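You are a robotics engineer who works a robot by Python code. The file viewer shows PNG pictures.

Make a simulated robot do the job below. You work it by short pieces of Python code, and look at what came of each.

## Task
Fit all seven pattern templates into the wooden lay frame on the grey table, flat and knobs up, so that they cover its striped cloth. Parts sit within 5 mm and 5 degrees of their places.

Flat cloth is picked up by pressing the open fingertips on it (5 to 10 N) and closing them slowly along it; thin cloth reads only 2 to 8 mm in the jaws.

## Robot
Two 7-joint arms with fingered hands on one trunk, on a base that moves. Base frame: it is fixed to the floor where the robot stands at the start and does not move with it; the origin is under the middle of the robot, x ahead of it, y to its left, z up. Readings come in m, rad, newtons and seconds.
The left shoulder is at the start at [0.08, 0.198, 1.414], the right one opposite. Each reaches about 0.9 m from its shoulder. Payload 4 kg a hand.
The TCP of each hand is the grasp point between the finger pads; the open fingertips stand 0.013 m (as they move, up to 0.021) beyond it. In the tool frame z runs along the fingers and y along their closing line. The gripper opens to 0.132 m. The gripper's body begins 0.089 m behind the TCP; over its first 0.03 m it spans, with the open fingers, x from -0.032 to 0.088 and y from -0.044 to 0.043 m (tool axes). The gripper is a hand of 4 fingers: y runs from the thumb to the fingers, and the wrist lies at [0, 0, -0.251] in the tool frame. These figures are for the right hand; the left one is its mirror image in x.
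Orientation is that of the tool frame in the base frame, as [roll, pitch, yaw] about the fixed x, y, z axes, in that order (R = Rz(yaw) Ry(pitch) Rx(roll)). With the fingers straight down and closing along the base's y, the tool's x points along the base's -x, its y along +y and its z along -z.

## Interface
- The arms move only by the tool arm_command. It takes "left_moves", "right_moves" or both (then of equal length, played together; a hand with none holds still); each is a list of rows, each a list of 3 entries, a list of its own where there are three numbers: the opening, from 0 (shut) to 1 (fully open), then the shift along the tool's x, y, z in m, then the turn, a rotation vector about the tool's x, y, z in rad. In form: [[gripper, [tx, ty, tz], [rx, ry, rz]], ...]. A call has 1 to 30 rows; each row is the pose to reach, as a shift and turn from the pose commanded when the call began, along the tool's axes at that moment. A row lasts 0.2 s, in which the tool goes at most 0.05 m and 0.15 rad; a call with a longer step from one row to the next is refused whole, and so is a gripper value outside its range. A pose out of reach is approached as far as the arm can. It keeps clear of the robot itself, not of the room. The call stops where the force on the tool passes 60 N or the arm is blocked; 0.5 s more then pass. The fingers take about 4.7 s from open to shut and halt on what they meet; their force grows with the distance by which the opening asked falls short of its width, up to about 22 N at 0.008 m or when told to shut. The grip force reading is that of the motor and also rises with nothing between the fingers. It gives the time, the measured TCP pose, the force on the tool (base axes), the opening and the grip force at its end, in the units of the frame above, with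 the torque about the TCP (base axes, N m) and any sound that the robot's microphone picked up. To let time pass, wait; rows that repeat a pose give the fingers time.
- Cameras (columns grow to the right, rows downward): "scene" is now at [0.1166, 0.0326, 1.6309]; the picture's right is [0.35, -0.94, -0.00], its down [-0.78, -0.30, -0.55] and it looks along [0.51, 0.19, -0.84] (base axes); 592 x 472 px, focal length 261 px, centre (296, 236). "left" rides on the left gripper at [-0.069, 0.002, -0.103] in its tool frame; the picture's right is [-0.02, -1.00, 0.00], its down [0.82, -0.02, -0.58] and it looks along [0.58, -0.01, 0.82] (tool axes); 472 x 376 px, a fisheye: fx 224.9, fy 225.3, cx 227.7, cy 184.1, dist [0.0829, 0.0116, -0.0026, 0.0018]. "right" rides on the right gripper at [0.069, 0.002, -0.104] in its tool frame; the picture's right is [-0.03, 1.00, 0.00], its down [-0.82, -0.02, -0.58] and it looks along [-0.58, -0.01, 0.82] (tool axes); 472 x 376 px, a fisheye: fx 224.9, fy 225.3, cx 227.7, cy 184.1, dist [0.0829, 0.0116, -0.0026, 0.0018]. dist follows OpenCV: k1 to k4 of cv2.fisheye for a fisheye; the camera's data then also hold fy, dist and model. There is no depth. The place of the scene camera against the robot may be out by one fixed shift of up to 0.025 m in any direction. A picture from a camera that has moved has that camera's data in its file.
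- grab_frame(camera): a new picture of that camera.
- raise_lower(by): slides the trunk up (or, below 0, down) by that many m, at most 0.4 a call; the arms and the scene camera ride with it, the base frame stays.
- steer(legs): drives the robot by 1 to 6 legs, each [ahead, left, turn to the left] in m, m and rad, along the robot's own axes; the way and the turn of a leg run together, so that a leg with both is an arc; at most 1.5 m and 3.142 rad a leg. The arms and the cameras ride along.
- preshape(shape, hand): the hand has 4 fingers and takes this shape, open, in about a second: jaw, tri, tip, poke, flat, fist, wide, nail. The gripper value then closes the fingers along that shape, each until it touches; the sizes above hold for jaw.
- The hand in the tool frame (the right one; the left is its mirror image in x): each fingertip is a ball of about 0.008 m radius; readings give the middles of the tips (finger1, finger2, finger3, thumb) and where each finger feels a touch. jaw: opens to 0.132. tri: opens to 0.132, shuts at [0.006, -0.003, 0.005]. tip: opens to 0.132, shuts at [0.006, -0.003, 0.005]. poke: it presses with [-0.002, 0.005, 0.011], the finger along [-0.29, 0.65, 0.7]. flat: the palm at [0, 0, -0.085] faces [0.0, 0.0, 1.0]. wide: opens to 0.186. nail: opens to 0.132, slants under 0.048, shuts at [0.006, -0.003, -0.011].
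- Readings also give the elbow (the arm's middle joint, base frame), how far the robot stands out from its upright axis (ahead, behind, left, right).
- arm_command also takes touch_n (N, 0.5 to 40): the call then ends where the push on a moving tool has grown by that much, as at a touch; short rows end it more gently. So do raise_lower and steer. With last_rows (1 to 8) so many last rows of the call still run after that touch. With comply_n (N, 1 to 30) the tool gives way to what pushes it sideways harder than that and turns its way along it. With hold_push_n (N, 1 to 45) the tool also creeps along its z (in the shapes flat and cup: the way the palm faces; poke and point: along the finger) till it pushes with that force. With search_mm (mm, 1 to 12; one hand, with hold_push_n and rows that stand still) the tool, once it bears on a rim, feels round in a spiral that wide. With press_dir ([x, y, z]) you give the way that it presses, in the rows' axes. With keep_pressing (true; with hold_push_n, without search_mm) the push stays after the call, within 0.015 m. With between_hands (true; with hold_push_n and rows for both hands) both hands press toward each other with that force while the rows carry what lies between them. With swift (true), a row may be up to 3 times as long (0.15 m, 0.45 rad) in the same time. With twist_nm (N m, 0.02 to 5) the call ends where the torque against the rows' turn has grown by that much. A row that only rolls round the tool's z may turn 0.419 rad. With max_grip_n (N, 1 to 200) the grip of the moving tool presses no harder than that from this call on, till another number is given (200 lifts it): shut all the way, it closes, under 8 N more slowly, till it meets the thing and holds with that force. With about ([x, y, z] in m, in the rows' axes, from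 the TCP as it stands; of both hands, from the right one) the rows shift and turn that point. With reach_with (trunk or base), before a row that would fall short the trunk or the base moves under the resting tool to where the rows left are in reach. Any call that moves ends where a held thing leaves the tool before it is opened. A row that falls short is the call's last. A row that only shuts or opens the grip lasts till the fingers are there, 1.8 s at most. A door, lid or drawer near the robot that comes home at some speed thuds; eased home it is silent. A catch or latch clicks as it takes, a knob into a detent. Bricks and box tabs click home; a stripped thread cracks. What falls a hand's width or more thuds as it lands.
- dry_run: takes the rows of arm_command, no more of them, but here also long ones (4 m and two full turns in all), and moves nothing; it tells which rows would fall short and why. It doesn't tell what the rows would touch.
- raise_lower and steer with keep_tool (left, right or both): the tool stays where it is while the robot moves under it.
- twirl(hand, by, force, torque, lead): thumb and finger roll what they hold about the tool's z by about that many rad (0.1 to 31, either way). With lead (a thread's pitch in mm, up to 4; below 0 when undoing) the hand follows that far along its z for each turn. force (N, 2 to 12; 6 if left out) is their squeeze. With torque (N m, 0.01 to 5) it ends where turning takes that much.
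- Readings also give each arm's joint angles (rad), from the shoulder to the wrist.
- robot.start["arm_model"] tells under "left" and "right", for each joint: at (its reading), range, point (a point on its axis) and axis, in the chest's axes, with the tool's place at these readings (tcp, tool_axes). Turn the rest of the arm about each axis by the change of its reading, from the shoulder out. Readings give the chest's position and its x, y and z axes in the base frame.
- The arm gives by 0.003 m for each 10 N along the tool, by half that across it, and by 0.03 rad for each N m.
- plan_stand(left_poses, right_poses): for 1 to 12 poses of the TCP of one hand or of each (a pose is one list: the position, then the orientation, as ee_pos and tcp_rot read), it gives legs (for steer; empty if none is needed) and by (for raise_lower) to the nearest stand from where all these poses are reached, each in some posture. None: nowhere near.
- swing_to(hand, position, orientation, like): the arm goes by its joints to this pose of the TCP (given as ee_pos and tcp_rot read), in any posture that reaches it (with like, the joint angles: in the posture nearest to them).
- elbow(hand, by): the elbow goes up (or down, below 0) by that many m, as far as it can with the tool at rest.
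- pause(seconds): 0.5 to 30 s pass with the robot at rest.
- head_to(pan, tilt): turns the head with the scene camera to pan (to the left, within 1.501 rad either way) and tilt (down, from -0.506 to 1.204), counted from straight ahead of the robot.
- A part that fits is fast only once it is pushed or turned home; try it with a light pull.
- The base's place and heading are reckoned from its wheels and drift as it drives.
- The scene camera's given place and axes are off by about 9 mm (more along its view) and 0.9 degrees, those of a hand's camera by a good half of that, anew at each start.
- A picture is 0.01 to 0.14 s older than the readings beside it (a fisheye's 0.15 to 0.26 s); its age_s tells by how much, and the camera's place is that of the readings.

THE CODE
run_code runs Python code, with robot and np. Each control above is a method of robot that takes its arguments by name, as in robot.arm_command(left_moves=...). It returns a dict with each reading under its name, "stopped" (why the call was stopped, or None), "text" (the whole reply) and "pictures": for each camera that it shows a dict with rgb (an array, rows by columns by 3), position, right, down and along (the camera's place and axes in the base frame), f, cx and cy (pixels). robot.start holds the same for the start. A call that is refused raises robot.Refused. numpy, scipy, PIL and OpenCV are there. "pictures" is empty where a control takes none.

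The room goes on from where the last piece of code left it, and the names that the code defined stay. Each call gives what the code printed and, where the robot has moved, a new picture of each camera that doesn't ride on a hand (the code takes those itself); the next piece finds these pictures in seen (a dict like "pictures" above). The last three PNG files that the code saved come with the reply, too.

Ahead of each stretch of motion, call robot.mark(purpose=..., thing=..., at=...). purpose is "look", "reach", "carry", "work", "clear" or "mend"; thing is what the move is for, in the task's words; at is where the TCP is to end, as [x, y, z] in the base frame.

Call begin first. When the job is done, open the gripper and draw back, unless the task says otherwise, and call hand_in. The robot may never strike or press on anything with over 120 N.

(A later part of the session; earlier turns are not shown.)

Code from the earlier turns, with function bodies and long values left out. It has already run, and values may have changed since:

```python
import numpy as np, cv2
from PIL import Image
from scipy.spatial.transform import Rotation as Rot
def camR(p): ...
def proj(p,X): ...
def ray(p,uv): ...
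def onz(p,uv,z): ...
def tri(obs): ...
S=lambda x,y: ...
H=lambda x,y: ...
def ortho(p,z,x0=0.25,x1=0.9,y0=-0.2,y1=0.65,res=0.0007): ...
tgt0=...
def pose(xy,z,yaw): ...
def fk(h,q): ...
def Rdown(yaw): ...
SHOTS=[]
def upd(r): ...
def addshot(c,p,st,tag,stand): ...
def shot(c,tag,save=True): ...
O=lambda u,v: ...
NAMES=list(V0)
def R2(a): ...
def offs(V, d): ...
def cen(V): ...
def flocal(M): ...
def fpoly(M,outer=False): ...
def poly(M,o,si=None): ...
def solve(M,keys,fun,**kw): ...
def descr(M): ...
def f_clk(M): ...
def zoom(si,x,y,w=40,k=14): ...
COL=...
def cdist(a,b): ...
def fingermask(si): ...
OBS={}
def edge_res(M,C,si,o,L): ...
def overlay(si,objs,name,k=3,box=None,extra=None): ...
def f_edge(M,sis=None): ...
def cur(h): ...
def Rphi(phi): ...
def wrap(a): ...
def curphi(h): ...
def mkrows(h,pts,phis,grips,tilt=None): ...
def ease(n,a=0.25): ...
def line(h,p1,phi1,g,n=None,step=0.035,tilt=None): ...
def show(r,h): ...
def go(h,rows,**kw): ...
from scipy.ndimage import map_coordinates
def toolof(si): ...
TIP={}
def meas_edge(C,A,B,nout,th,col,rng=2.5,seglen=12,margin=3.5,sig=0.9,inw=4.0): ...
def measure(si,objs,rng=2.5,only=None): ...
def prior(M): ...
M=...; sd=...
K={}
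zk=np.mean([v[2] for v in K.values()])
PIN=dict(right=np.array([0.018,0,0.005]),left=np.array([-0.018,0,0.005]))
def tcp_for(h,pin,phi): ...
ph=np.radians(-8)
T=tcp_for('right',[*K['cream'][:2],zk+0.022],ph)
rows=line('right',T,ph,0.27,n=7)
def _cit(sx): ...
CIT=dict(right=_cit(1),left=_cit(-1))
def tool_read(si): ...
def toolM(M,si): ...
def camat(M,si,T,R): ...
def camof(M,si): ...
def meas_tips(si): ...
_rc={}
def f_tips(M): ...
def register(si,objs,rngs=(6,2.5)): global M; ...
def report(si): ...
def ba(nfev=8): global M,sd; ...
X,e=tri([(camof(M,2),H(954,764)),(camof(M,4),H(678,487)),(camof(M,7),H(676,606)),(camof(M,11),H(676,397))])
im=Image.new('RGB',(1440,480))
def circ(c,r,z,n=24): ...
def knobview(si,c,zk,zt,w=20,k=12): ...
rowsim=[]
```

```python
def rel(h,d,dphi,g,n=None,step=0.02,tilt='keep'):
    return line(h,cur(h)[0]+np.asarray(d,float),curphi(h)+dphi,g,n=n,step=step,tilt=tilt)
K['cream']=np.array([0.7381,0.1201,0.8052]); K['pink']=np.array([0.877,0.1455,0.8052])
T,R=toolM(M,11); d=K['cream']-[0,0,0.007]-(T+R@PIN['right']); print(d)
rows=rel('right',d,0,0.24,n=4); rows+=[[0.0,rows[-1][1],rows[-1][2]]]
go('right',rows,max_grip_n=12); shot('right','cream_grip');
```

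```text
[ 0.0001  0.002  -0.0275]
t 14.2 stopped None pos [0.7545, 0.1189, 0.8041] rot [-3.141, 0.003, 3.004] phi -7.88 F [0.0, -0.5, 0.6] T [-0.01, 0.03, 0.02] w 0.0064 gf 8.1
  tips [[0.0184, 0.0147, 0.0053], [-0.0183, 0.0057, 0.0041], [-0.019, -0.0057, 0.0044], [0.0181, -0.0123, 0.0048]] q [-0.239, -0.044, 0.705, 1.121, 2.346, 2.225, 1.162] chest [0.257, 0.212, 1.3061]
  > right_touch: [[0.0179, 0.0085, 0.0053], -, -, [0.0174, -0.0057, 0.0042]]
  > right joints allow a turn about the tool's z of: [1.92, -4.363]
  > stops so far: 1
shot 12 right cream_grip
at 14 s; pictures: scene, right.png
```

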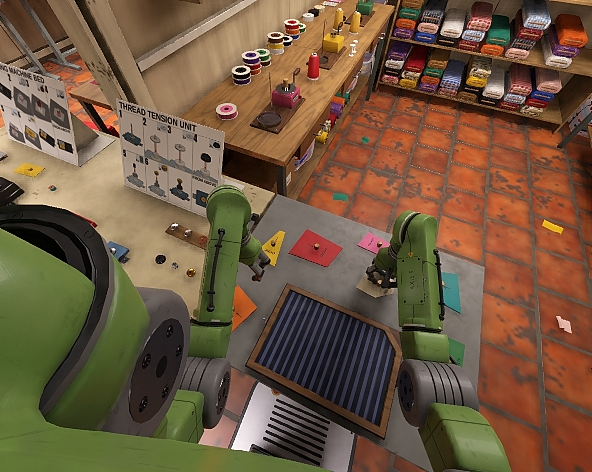

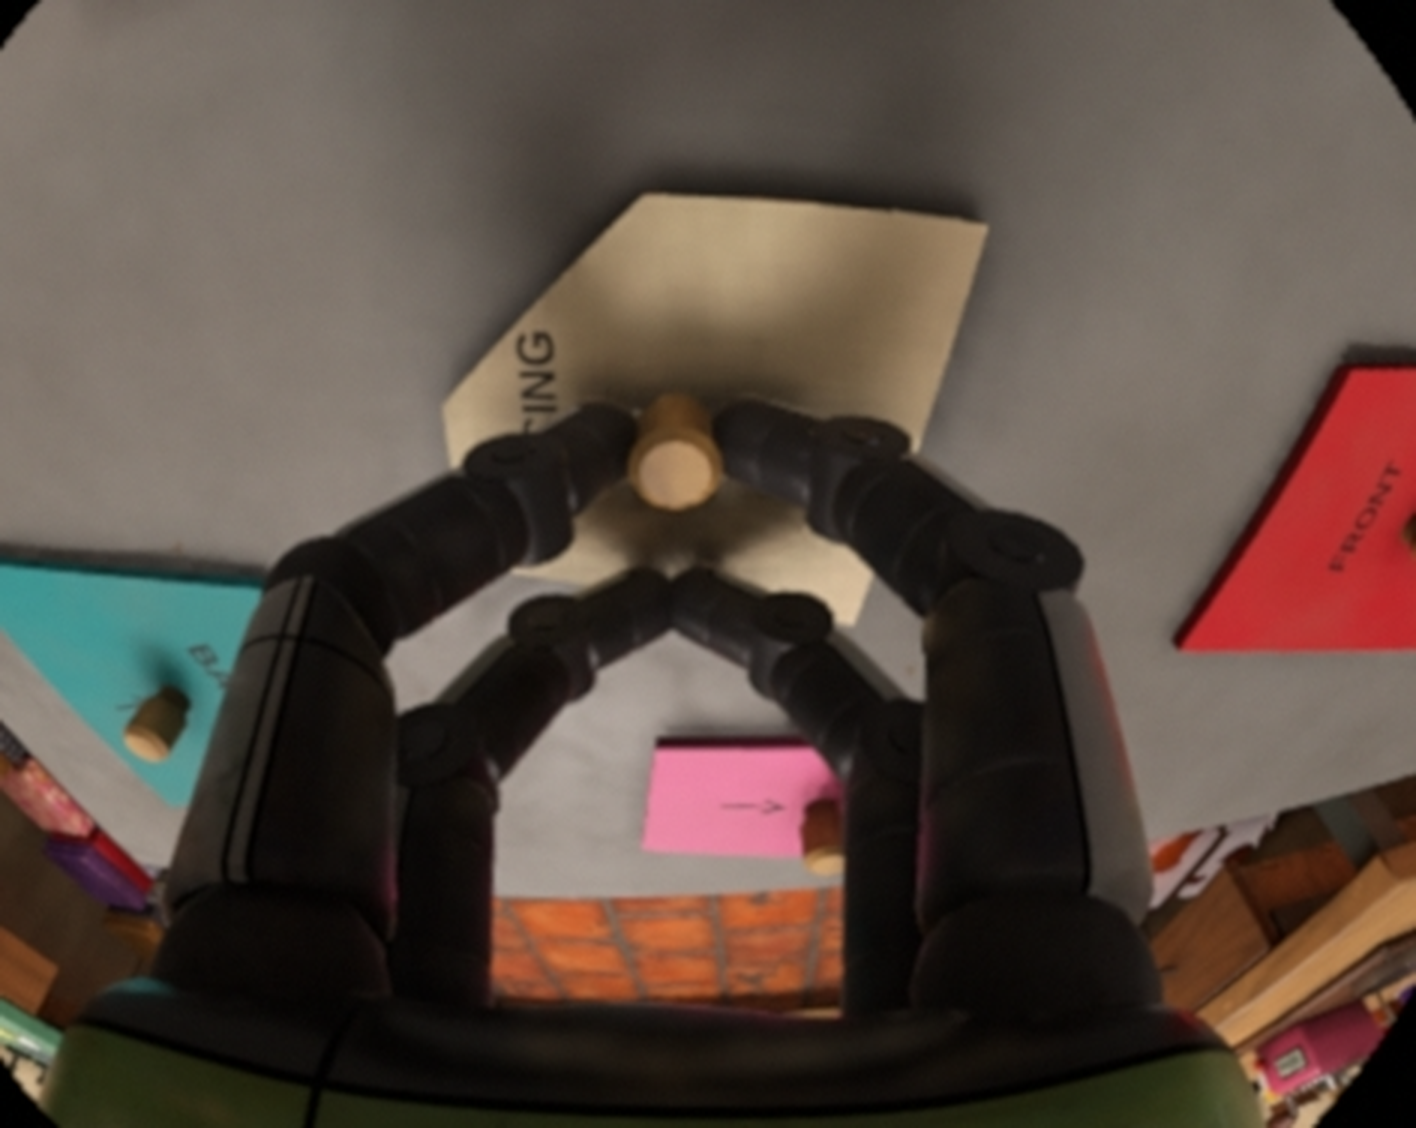

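```python
K['teal']=onz(camof(M,4),H(400,584),0.805)
for k in K: K[k][2]=0.8052
KREF={k:K[k][:2].copy() for k in K}
def poly(M,o,si=None):
    if o=='fi': return fpoly(M)
    if o=='fo': return fpoly(M,True)
    if '@' in o:
        b=o.split('@')[0]; V=M['V_'+b]-KREF[b]; p=M['P_'+o]
        if len(p)==3: return np.c_[V@R2(p[2]).T+p[:2],np.full(len(V),M['zp'][0])]
        return np.c_[V@R2(p[5]).T,np.zeros(len(V))]@Rot.from_rotvec([p[3],p[4],0]).as_matrix().T+p[:3]
    V=M['V_'+o]; return np.c_[V,np.full(len(V),M['zt'][0])]
class CD(dict):
    def __missing__(s_,k): return s_[k.split('@')[0]]
COL=CD(COL)
WALL=[('green',0,4),('green',1,0),('orange',3,0),('cream',1,0),('cream',2,1),('cream',3,2),('pink',0,2),('pink',1,3),('teal',1,3),('yellow',0,3),('red',3,3),('red',0,4)]
MATE=[('green',2,'orange',2),('orange',0,'cream',0),('pink',2,'teal',0),('teal',2,'yellow',3),('yellow',1,'red',2)]
FAR=[('green',3),('orange',1),('cream',4)]; NEAR=[('red',1),('yellow',2),('teal',3),('pink',3)]
def ends(V,i): return np.array([V[i,:2],V[(i+1)%len(V),:2]])
def outd(V,i,P):
    A,B=ends(V,i); e=(B-A)/np.linalg.norm(B-A); return (P-A)@np.array([-e[1],e[0]])
def placed(k,p): return (M['V_'+k]-KREF[k])@R2(p[2]).T+p[:2]
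LAY={k:np.array([*tgt0[k],np.radians(a)]) for k,a in dict(green=93,orange=-82,cream=98,red=99,yellow=-178,teal=-100,pink=-80).items()}
LAY.update(g=np.array([0.0015,0.0015]),cut=np.array([0.535,0.15]))
def layout(verbose=True):
    global LAY
    F=fpoly(M)
    def gaps(L):
        V={k:placed(k,L[k]) for k in NAMES}; n=np.array([np.cos(L['cut'][1]),-np.sin(L['cut'][1])]); c=np.array([L['cut'][0],0.21])
        return [-outd(F,w,ends(V[k],i)) for k,i,w in WALL],[outd(V[a],i,ends(V[b],j)) for a,i,b,j in MATE],[(ends(V[k],i)-c)@n for k,i in FAR]+[-(ends(V[k],i)-c)@n for k,i in NEAR]
    def f(L):
        a,b,c=gaps(L); return np.concatenate([np.ravel(a)-L['g'][0],np.ravel(b)-L['g'][1],np.ravel(c)-L['g'][1]/2])/0.0003
    LAY,s_,res=solve(LAY,list(LAY),f)
    if verbose:
        print('gaps wall, between',LAY['g']*1000,s_['g']*1000)
        for x in gaps(LAY): print(np.round(np.array(x)*1000,1).tolist())
        for k in NAMES: print(k,LAY[k][:2],round(np.degrees(LAY[k][2]),2))
layout()
def fitobj(si,o,init,rngs=(6,2.5,1.5),pri=None):
    global M
    M['P_'+o]=np.array(init,float); p0=M['P_'+o].copy()
    w=np.array([.02,.02,.01,.1,.1,.2] if len(p0)==6 else [.01,.01,.1]) if pri is None else np.array(pri)
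    for rg_ in rngs:
        measure(si,[o],rng=rg_); C=camof(M,si); L=OBS[(si,o)]
        M,s_,res=solve(M,['P_'+o],lambda N:np.r_[edge_res(N,C,si,o,L)/0.15,(N['P_'+o]-p0)/w],loss='soft_l1',max_nfev=20)
    p=M['P_'+o]; n=3 if len(p)==6 else 2
    print(o,'pos',p[:n],'ang',np.degrees(p[n:]).round(2),'sd',(s_['P_'+o][:n]*1000).round(2),np.degrees(s_['P_'+o][n:]).round(2),'n',len(L))
    return p
register(12,['red','pink','teal'])
fitobj(12,'cream@12',[*KREF['cream'],M['zt'][0],0,0,0]); report(12); print(toolM(M,12)[0])
im=np.full((800,1100,3),255,np.uint8)
tp=lambda V:np.round(np.c_[(0.39-V[:,1])*3000,(0.645-V[:,0])*3000]).astype(np.int32)
cv2.fillPoly(im,[tp(fpoly(M))],(30,30,80))
for k in NAMES: cv2.fillPoly(im,[tp(placed(k,LAY[k]))],COL[k]); cv2.circle(im,tuple(int(v) for v in tp(LAY[k][None,:2])[0]),24,(90,60,30),-1)
Image.fromarray(im).save('a.png'); overlay(12,['cream@12','red','pink','teal'],'b.png')
```

```text
gaps wall, between [2.7655 1.2619] [0.2057 0.2406]
[[2.7, 2.9], [2.6, 2.6], [2.8, 3.0], [3.1, 2.7], [2.6, 2.5], [3.0, 2.9], [2.6, 2.8], [3.1, 3.2], [3.1, 2.9], [0.8, 2.7], [2.9, 3.3], [2.6, 2.9]]
[[1.2, 1.4], [1.2, 1.4], [1.2, 1.3], [1.4, 1.2], [1.4, 1.0]]
[[0.5, 0.4], [0.8, 0.7], [0.7, 0.6], [1.0, 1.0], [-0.0, -0.7], [1.0, 0.7], [1.0, 1.0]]
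red [0.483  0.3231] 98.97
pink [0.4538 0.0861] -78.57
cream [0.5621 0.0915] 97.63
teal [0.4632 0.1697] -98.89
green [0.587 0.308] 92.26
yellow [0.4728 0.2463] -180.11
orange [0.5725 0.1902] -76.41
   12 red e0:n6 w0.0 -0.02/0.04 | e1:n9 w6.0 -0.04/0.05 | e2:n1 w3.2 -0.05/0.00 |
   12 pink e0:n3 w0.0 +0.07/0.05 | e1:n2 w0.5 -0.05/0.02 | e2:n3 w5.4 +0.06/0.11 |
   12 teal e1:n6 w0.0 +0.03/0.16 | e2:n6 w4.6 +0.06/0.04 |
   pose corr [ 0.0004 -0.0005 -0.0005 -0.0001  0.0006  0.0001]
cream@12 pos [0.7386 0.1221 0.7855] ang [-0.13  0.16  0.26] sd [0.04 0.06 0.17] [0.24 0.59 0.09] n 22
   12 red e0:n6 w0.0 -0.02/0.04 | e1:n9 w6.0 -0.04/0.05 | e2:n1 w3.2 -0.05/0.00 |
   12 pink e0:n3 w0.0 +0.07/0.05 | e1:n2 w0.5 -0.05/0.02 | e2:n3 w5.4 +0.06/0.11 |
   12 teal e1:n6 w0.0 +0.03/0.16 | e2:n6 w4.6 +0.06/0.04 |
   12 cream@12 e1:n1 w0.0 +0.00/0.00 | e2:n7 w0.4 +0.01/0.07 | e3:n9 w1.1 -0.01/0.09 | e4:n5 w0.0 +0.00/0.03 |
   pose corr [ 0.0004 -0.0005 -0.0005 -0.0001  0.0006  0.0001]
[0.7545 0.118  0.803 ]
at 14 s; pictures: a.png, b.png
```

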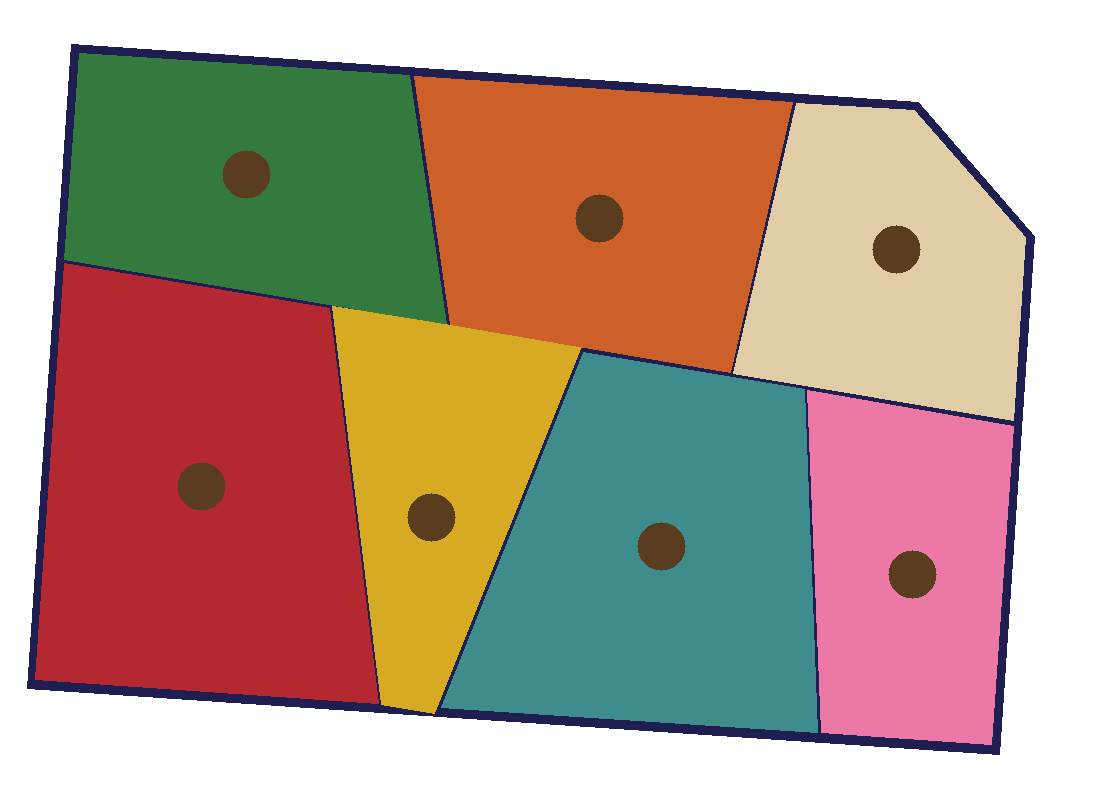

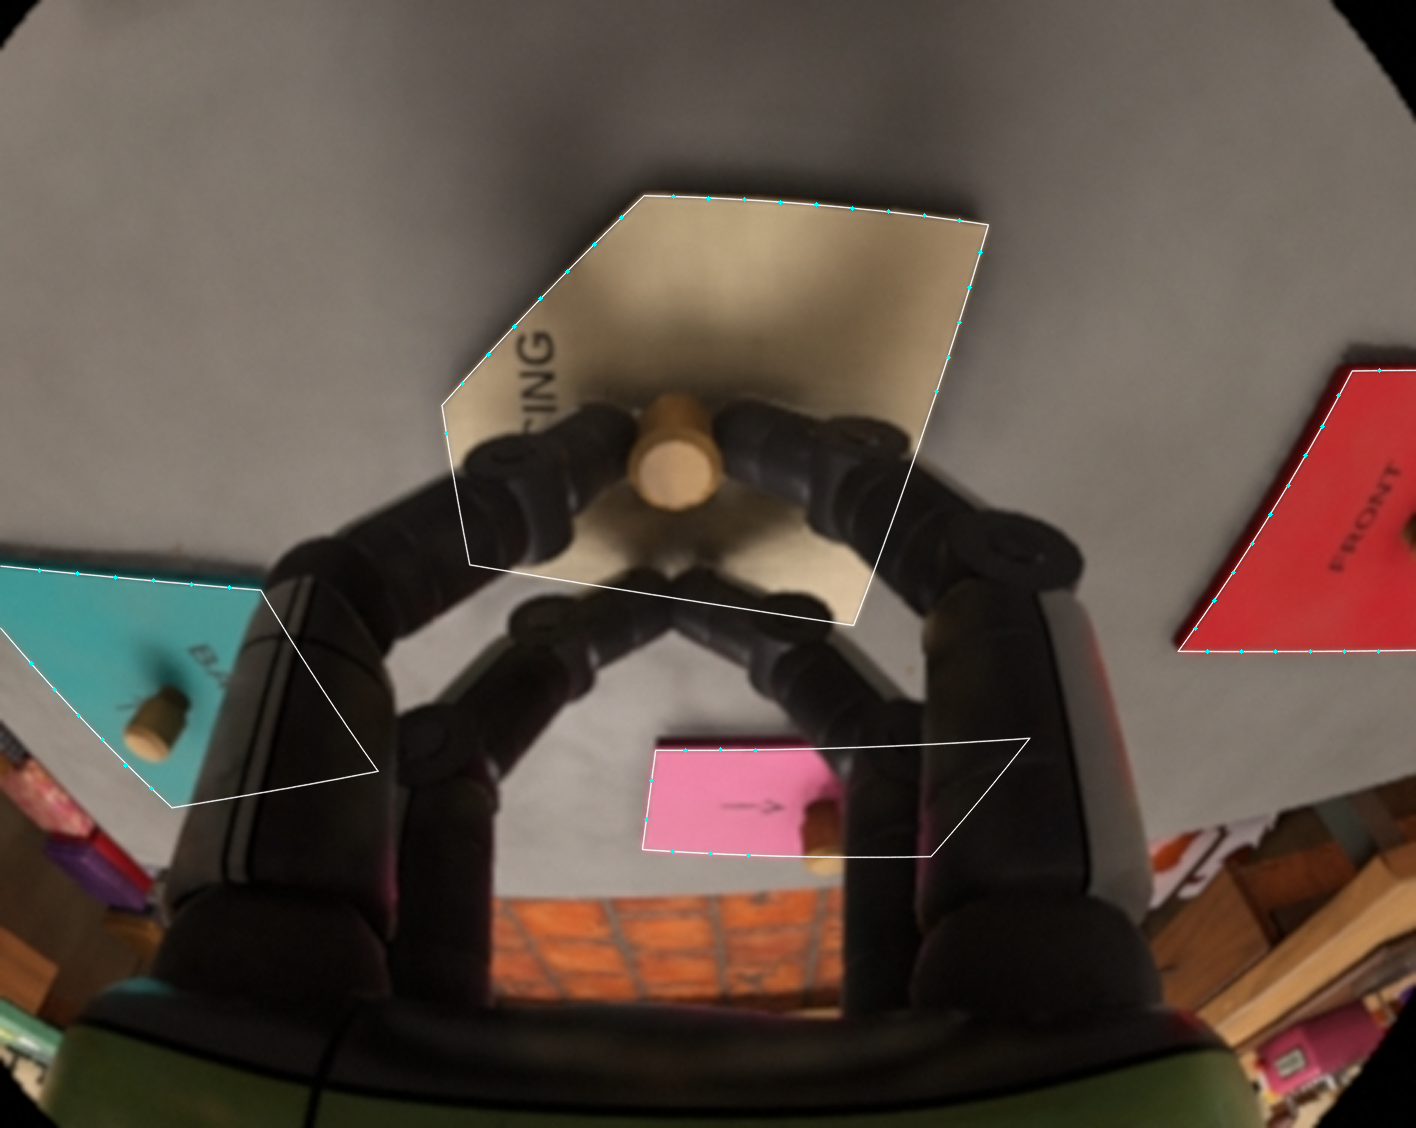

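```python
def sstep(t): t=np.clip(t,0,1); return t*t*(3-2*t)
def arc(h,pivot0,pivot1,dphi,zhi,g,step=0.035,lead=1,up=4,down=4,tilt=None,via=None,n=None,turn=0.138):
    # pivot rides with the tool; goes up to zhi, over, and down to pivot1
    p0=cur(h)[0]; ph0=curphi(h); pivot0=np.asarray(pivot0,float); pivot1=np.asarray(pivot1,float); off=p0-pivot0
    n=n or int(max(4,np.ceil(1.25*max(np.linalg.norm((pivot1-pivot0)[:2])/step,abs(dphi)/turn))))
    e=np.r_[np.zeros(lead),ease(n,0.2)]; N=len(e); i=np.arange(1,N+1)
    z=pivot0[2]+(zhi-pivot0[2])*sstep(i/up)+(pivot1[2]-zhi)*sstep((i-(N-down))/down)
    xy=pivot0[:2]+e[:,None]*(pivot1-pivot0)[:2]
    if via is not None: xy=xy+4*(e*(1-e))[:,None]*np.asarray(via)
    pts=[np.r_[xy[j]+R2(e[j]*dphi)@off[:2],z[j]+off[2]] for j in range(N)]
    return mkrows(h,pts,ph0+e*dphi,g,tilt)
p=M['P_cream@12']; L=LAY['cream']
rows=arc('right',p[:3],[L[0],L[1],0.807],L[2]-p[5],0.822,0.0)
print(len(rows),robot.dry_run(right_moves=rows)['text'])
def endpos(h,rows): p0,R0=cur(h); return p0+R0@np.array(rows[-1][1])
robot.mark(purpose='carry',thing='cream pattern template into the cut corner of the lay frame',at=[float(v) for v in endpos('right',rows)-[0,0,0.013]])
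go('right',rows); shot('right','cream_over');
```

```text
17 every row is in reach
right fingertips at the last pose, as now bent (base frame): [[0.548, 0.09, 0.82], [0.558, 0.126, 0.821], [0.57, 0.126, 0.821], [0.575, 0.09, 0.82]]
t 18.1 stopped None pos [0.5638, 0.1083, 0.8256] rot [3.141, 0.0, -1.581] phi 89.42 F [-0.6, 0.4, -1.3] T [0.01, -0.01, 0.0] w 0.0054 gf 9.7
  tips [[0.0184, 0.0147, 0.0053], [-0.0183, 0.0057, 0.0041], [-0.019, -0.0057, 0.0044], [0.0178, -0.0106, 0.005]] q [-0.382, -0.918, 1.143, 1.548, 2.353, 2.218, -0.389] chest [0.255, 0.2103, 1.3087]
  > right_touch: [[0.0175, 0.0104, 0.0052], -, -, [0.0164, -0.0058, 0.0048]]
  > right joints allow a turn about the tool's z of: [3.665, -2.618]
  > stops so far: 1
shot 13 right cream_over
at 18 s; pictures: scene, right.png
```

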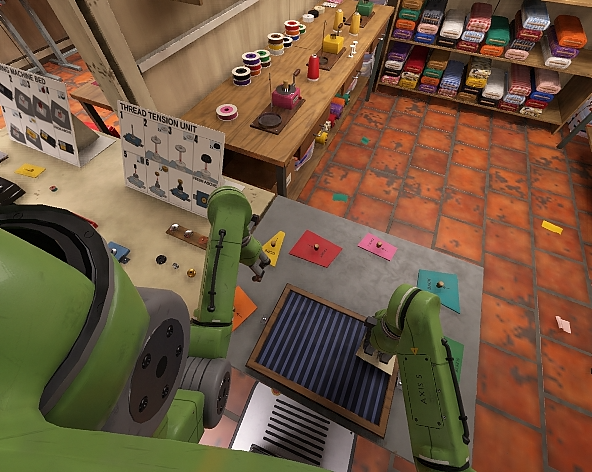

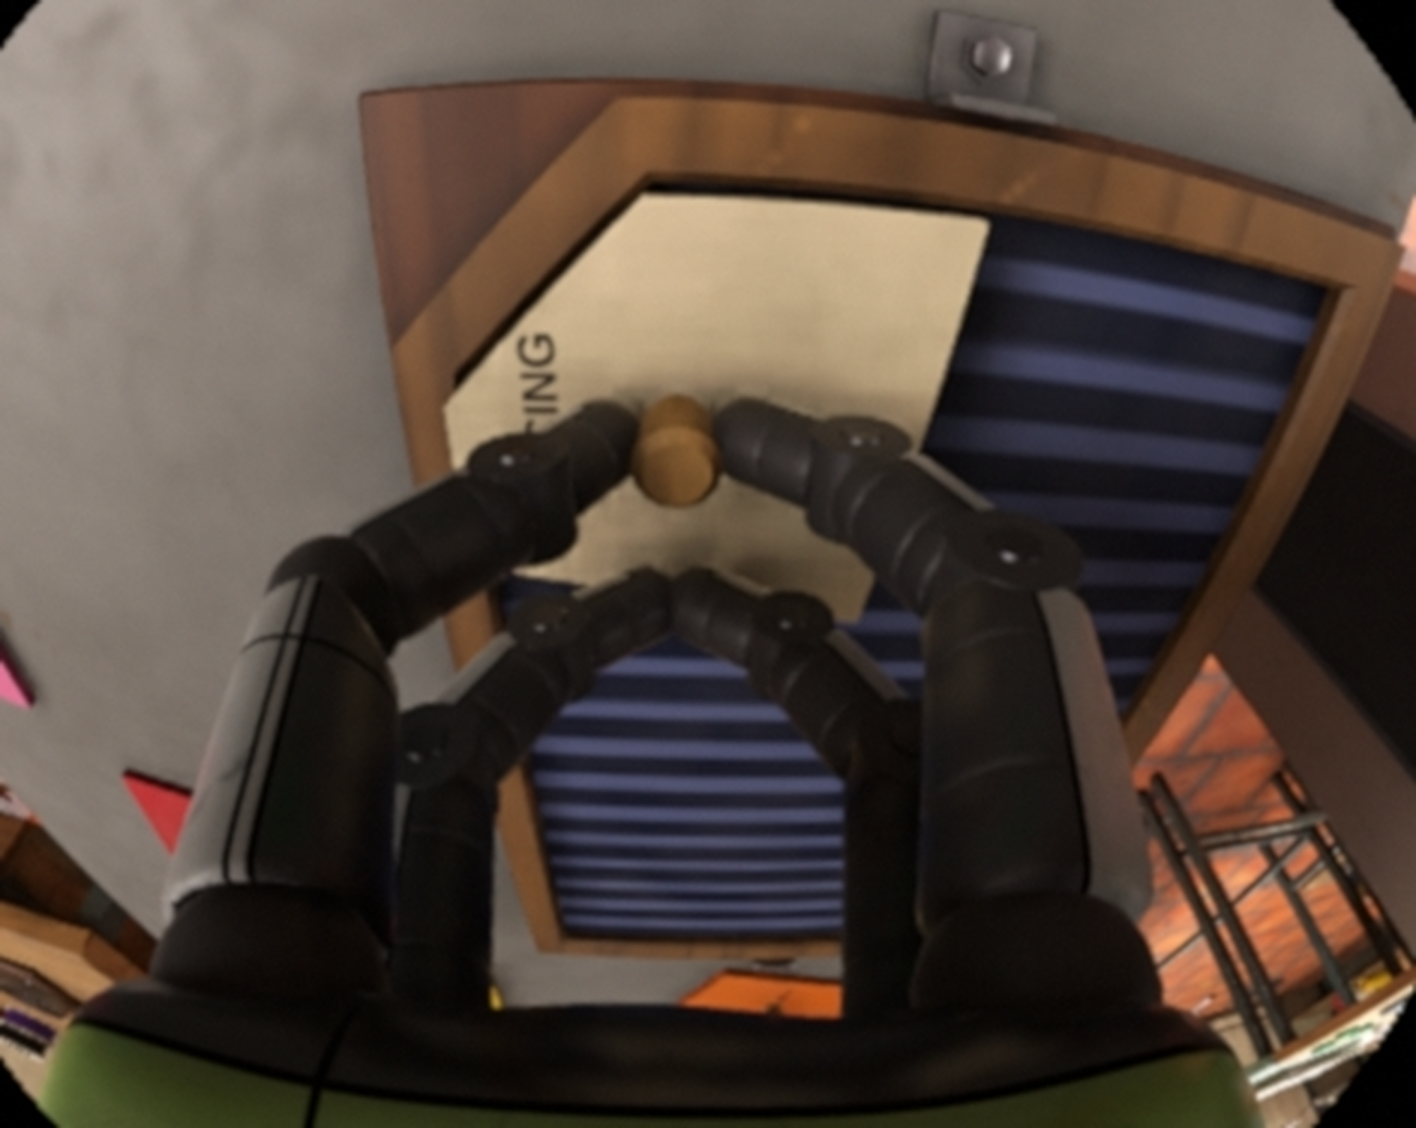

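```python
def heldinit(o0,si0,si1):
    p=M['P_'+o0]; T0,R0=toolM(M,si0); T1,R1=toolM(M,si1); dR=R1@R0.T
    Rn=dR@Rot.from_rotvec([p[3],p[4],0]).as_matrix()@Rot.from_rotvec([0,0,p[5]]).as_matrix(); nz=Rn[:,2]
    return [*(T1+dR@(p[:3]-T0)),-nz[1],nz[0],np.arctan2(Rn[1,0],Rn[0,0])]
M['s13']=np.zeros(6)
import matplotlib
```

```text
Traceback (most recent call last):
  File "code20", line 7, in <module>
    import matplotlib
ModuleNotFoundError: No module named 'matplotlib'
at 18 s; pictures: none, as the robot has not moved
```

```python
def wallstrip(si,e,t0,t1,z=None):
    C=camof(M,si); F=fpoly(M); A,B=F[e],F[(e+1)%5]; u=(B-A)/np.linalg.norm(B-A); n=np.array([-u[1],u[0],0])
    ds=np.arange(-0.012,0.022,0.00005); ts=np.linspace(t0,t1,60)
    P=A+ts[:,None,None]*(B-A)+ds[None,:,None]*n
    uv=proj(C,P).astype(np.float32); im=cv2.remap(C['rgb'],uv[...,0],uv[...,1],cv2.INTER_CUBIC)
    v=C['position']-(A+(t0+t1)/2*(B-A)); sl=(v@n)/v[2]
    pr=im.astype(float).mean(0); g=np.zeros((110,len(ds),3),np.uint8)
    for x in range(0,len(ds),20): cv2.line(g,(x,0),(x,110),(255,255,255) if x==240 else ((110,110,110) if (x-240)%100==0 else (45,45,45)),1)
    for c in range(3): cv2.polylines(g,[np.c_[np.arange(len(ds)),109-pr[:,c]*0.65].astype(np.int32)],False,[(255,80,80),(80,255,80),(110,110,255)][c],1)
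    cv2.putText(g,f'shot {si} e{e} slope {sl:.2f}',(2,12),0,0.45,(255,255,0),1)
    return np.vstack([im,g])
A_=[wallstrip(13,2,0.05,0.3),wallstrip(13,2,0.65,0.9),wallstrip(13,1,0.2,0.8),wallstrip(13,3,0.05,0.3),wallstrip(13,0,0.1,0.5),wallstrip(7,4,0.6,0.95)]
B_=[wallstrip(7,0,0.6,0.9),wallstrip(7,2,0.05,0.2),wallstrip(6,0,0.05,0.3),wallstrip(6,4,0.7,0.95),wallstrip(1,3,0.4,0.9),wallstrip(2,3,0.05,0.3)]
Image.fromarray(np.hstack([np.vstack(A_),np.vstack(B_)])).save('a.png')
overlay(13,['fi','fo'],'b.png')
```

```text
at 18 s; pictures: a.png, b.png
```

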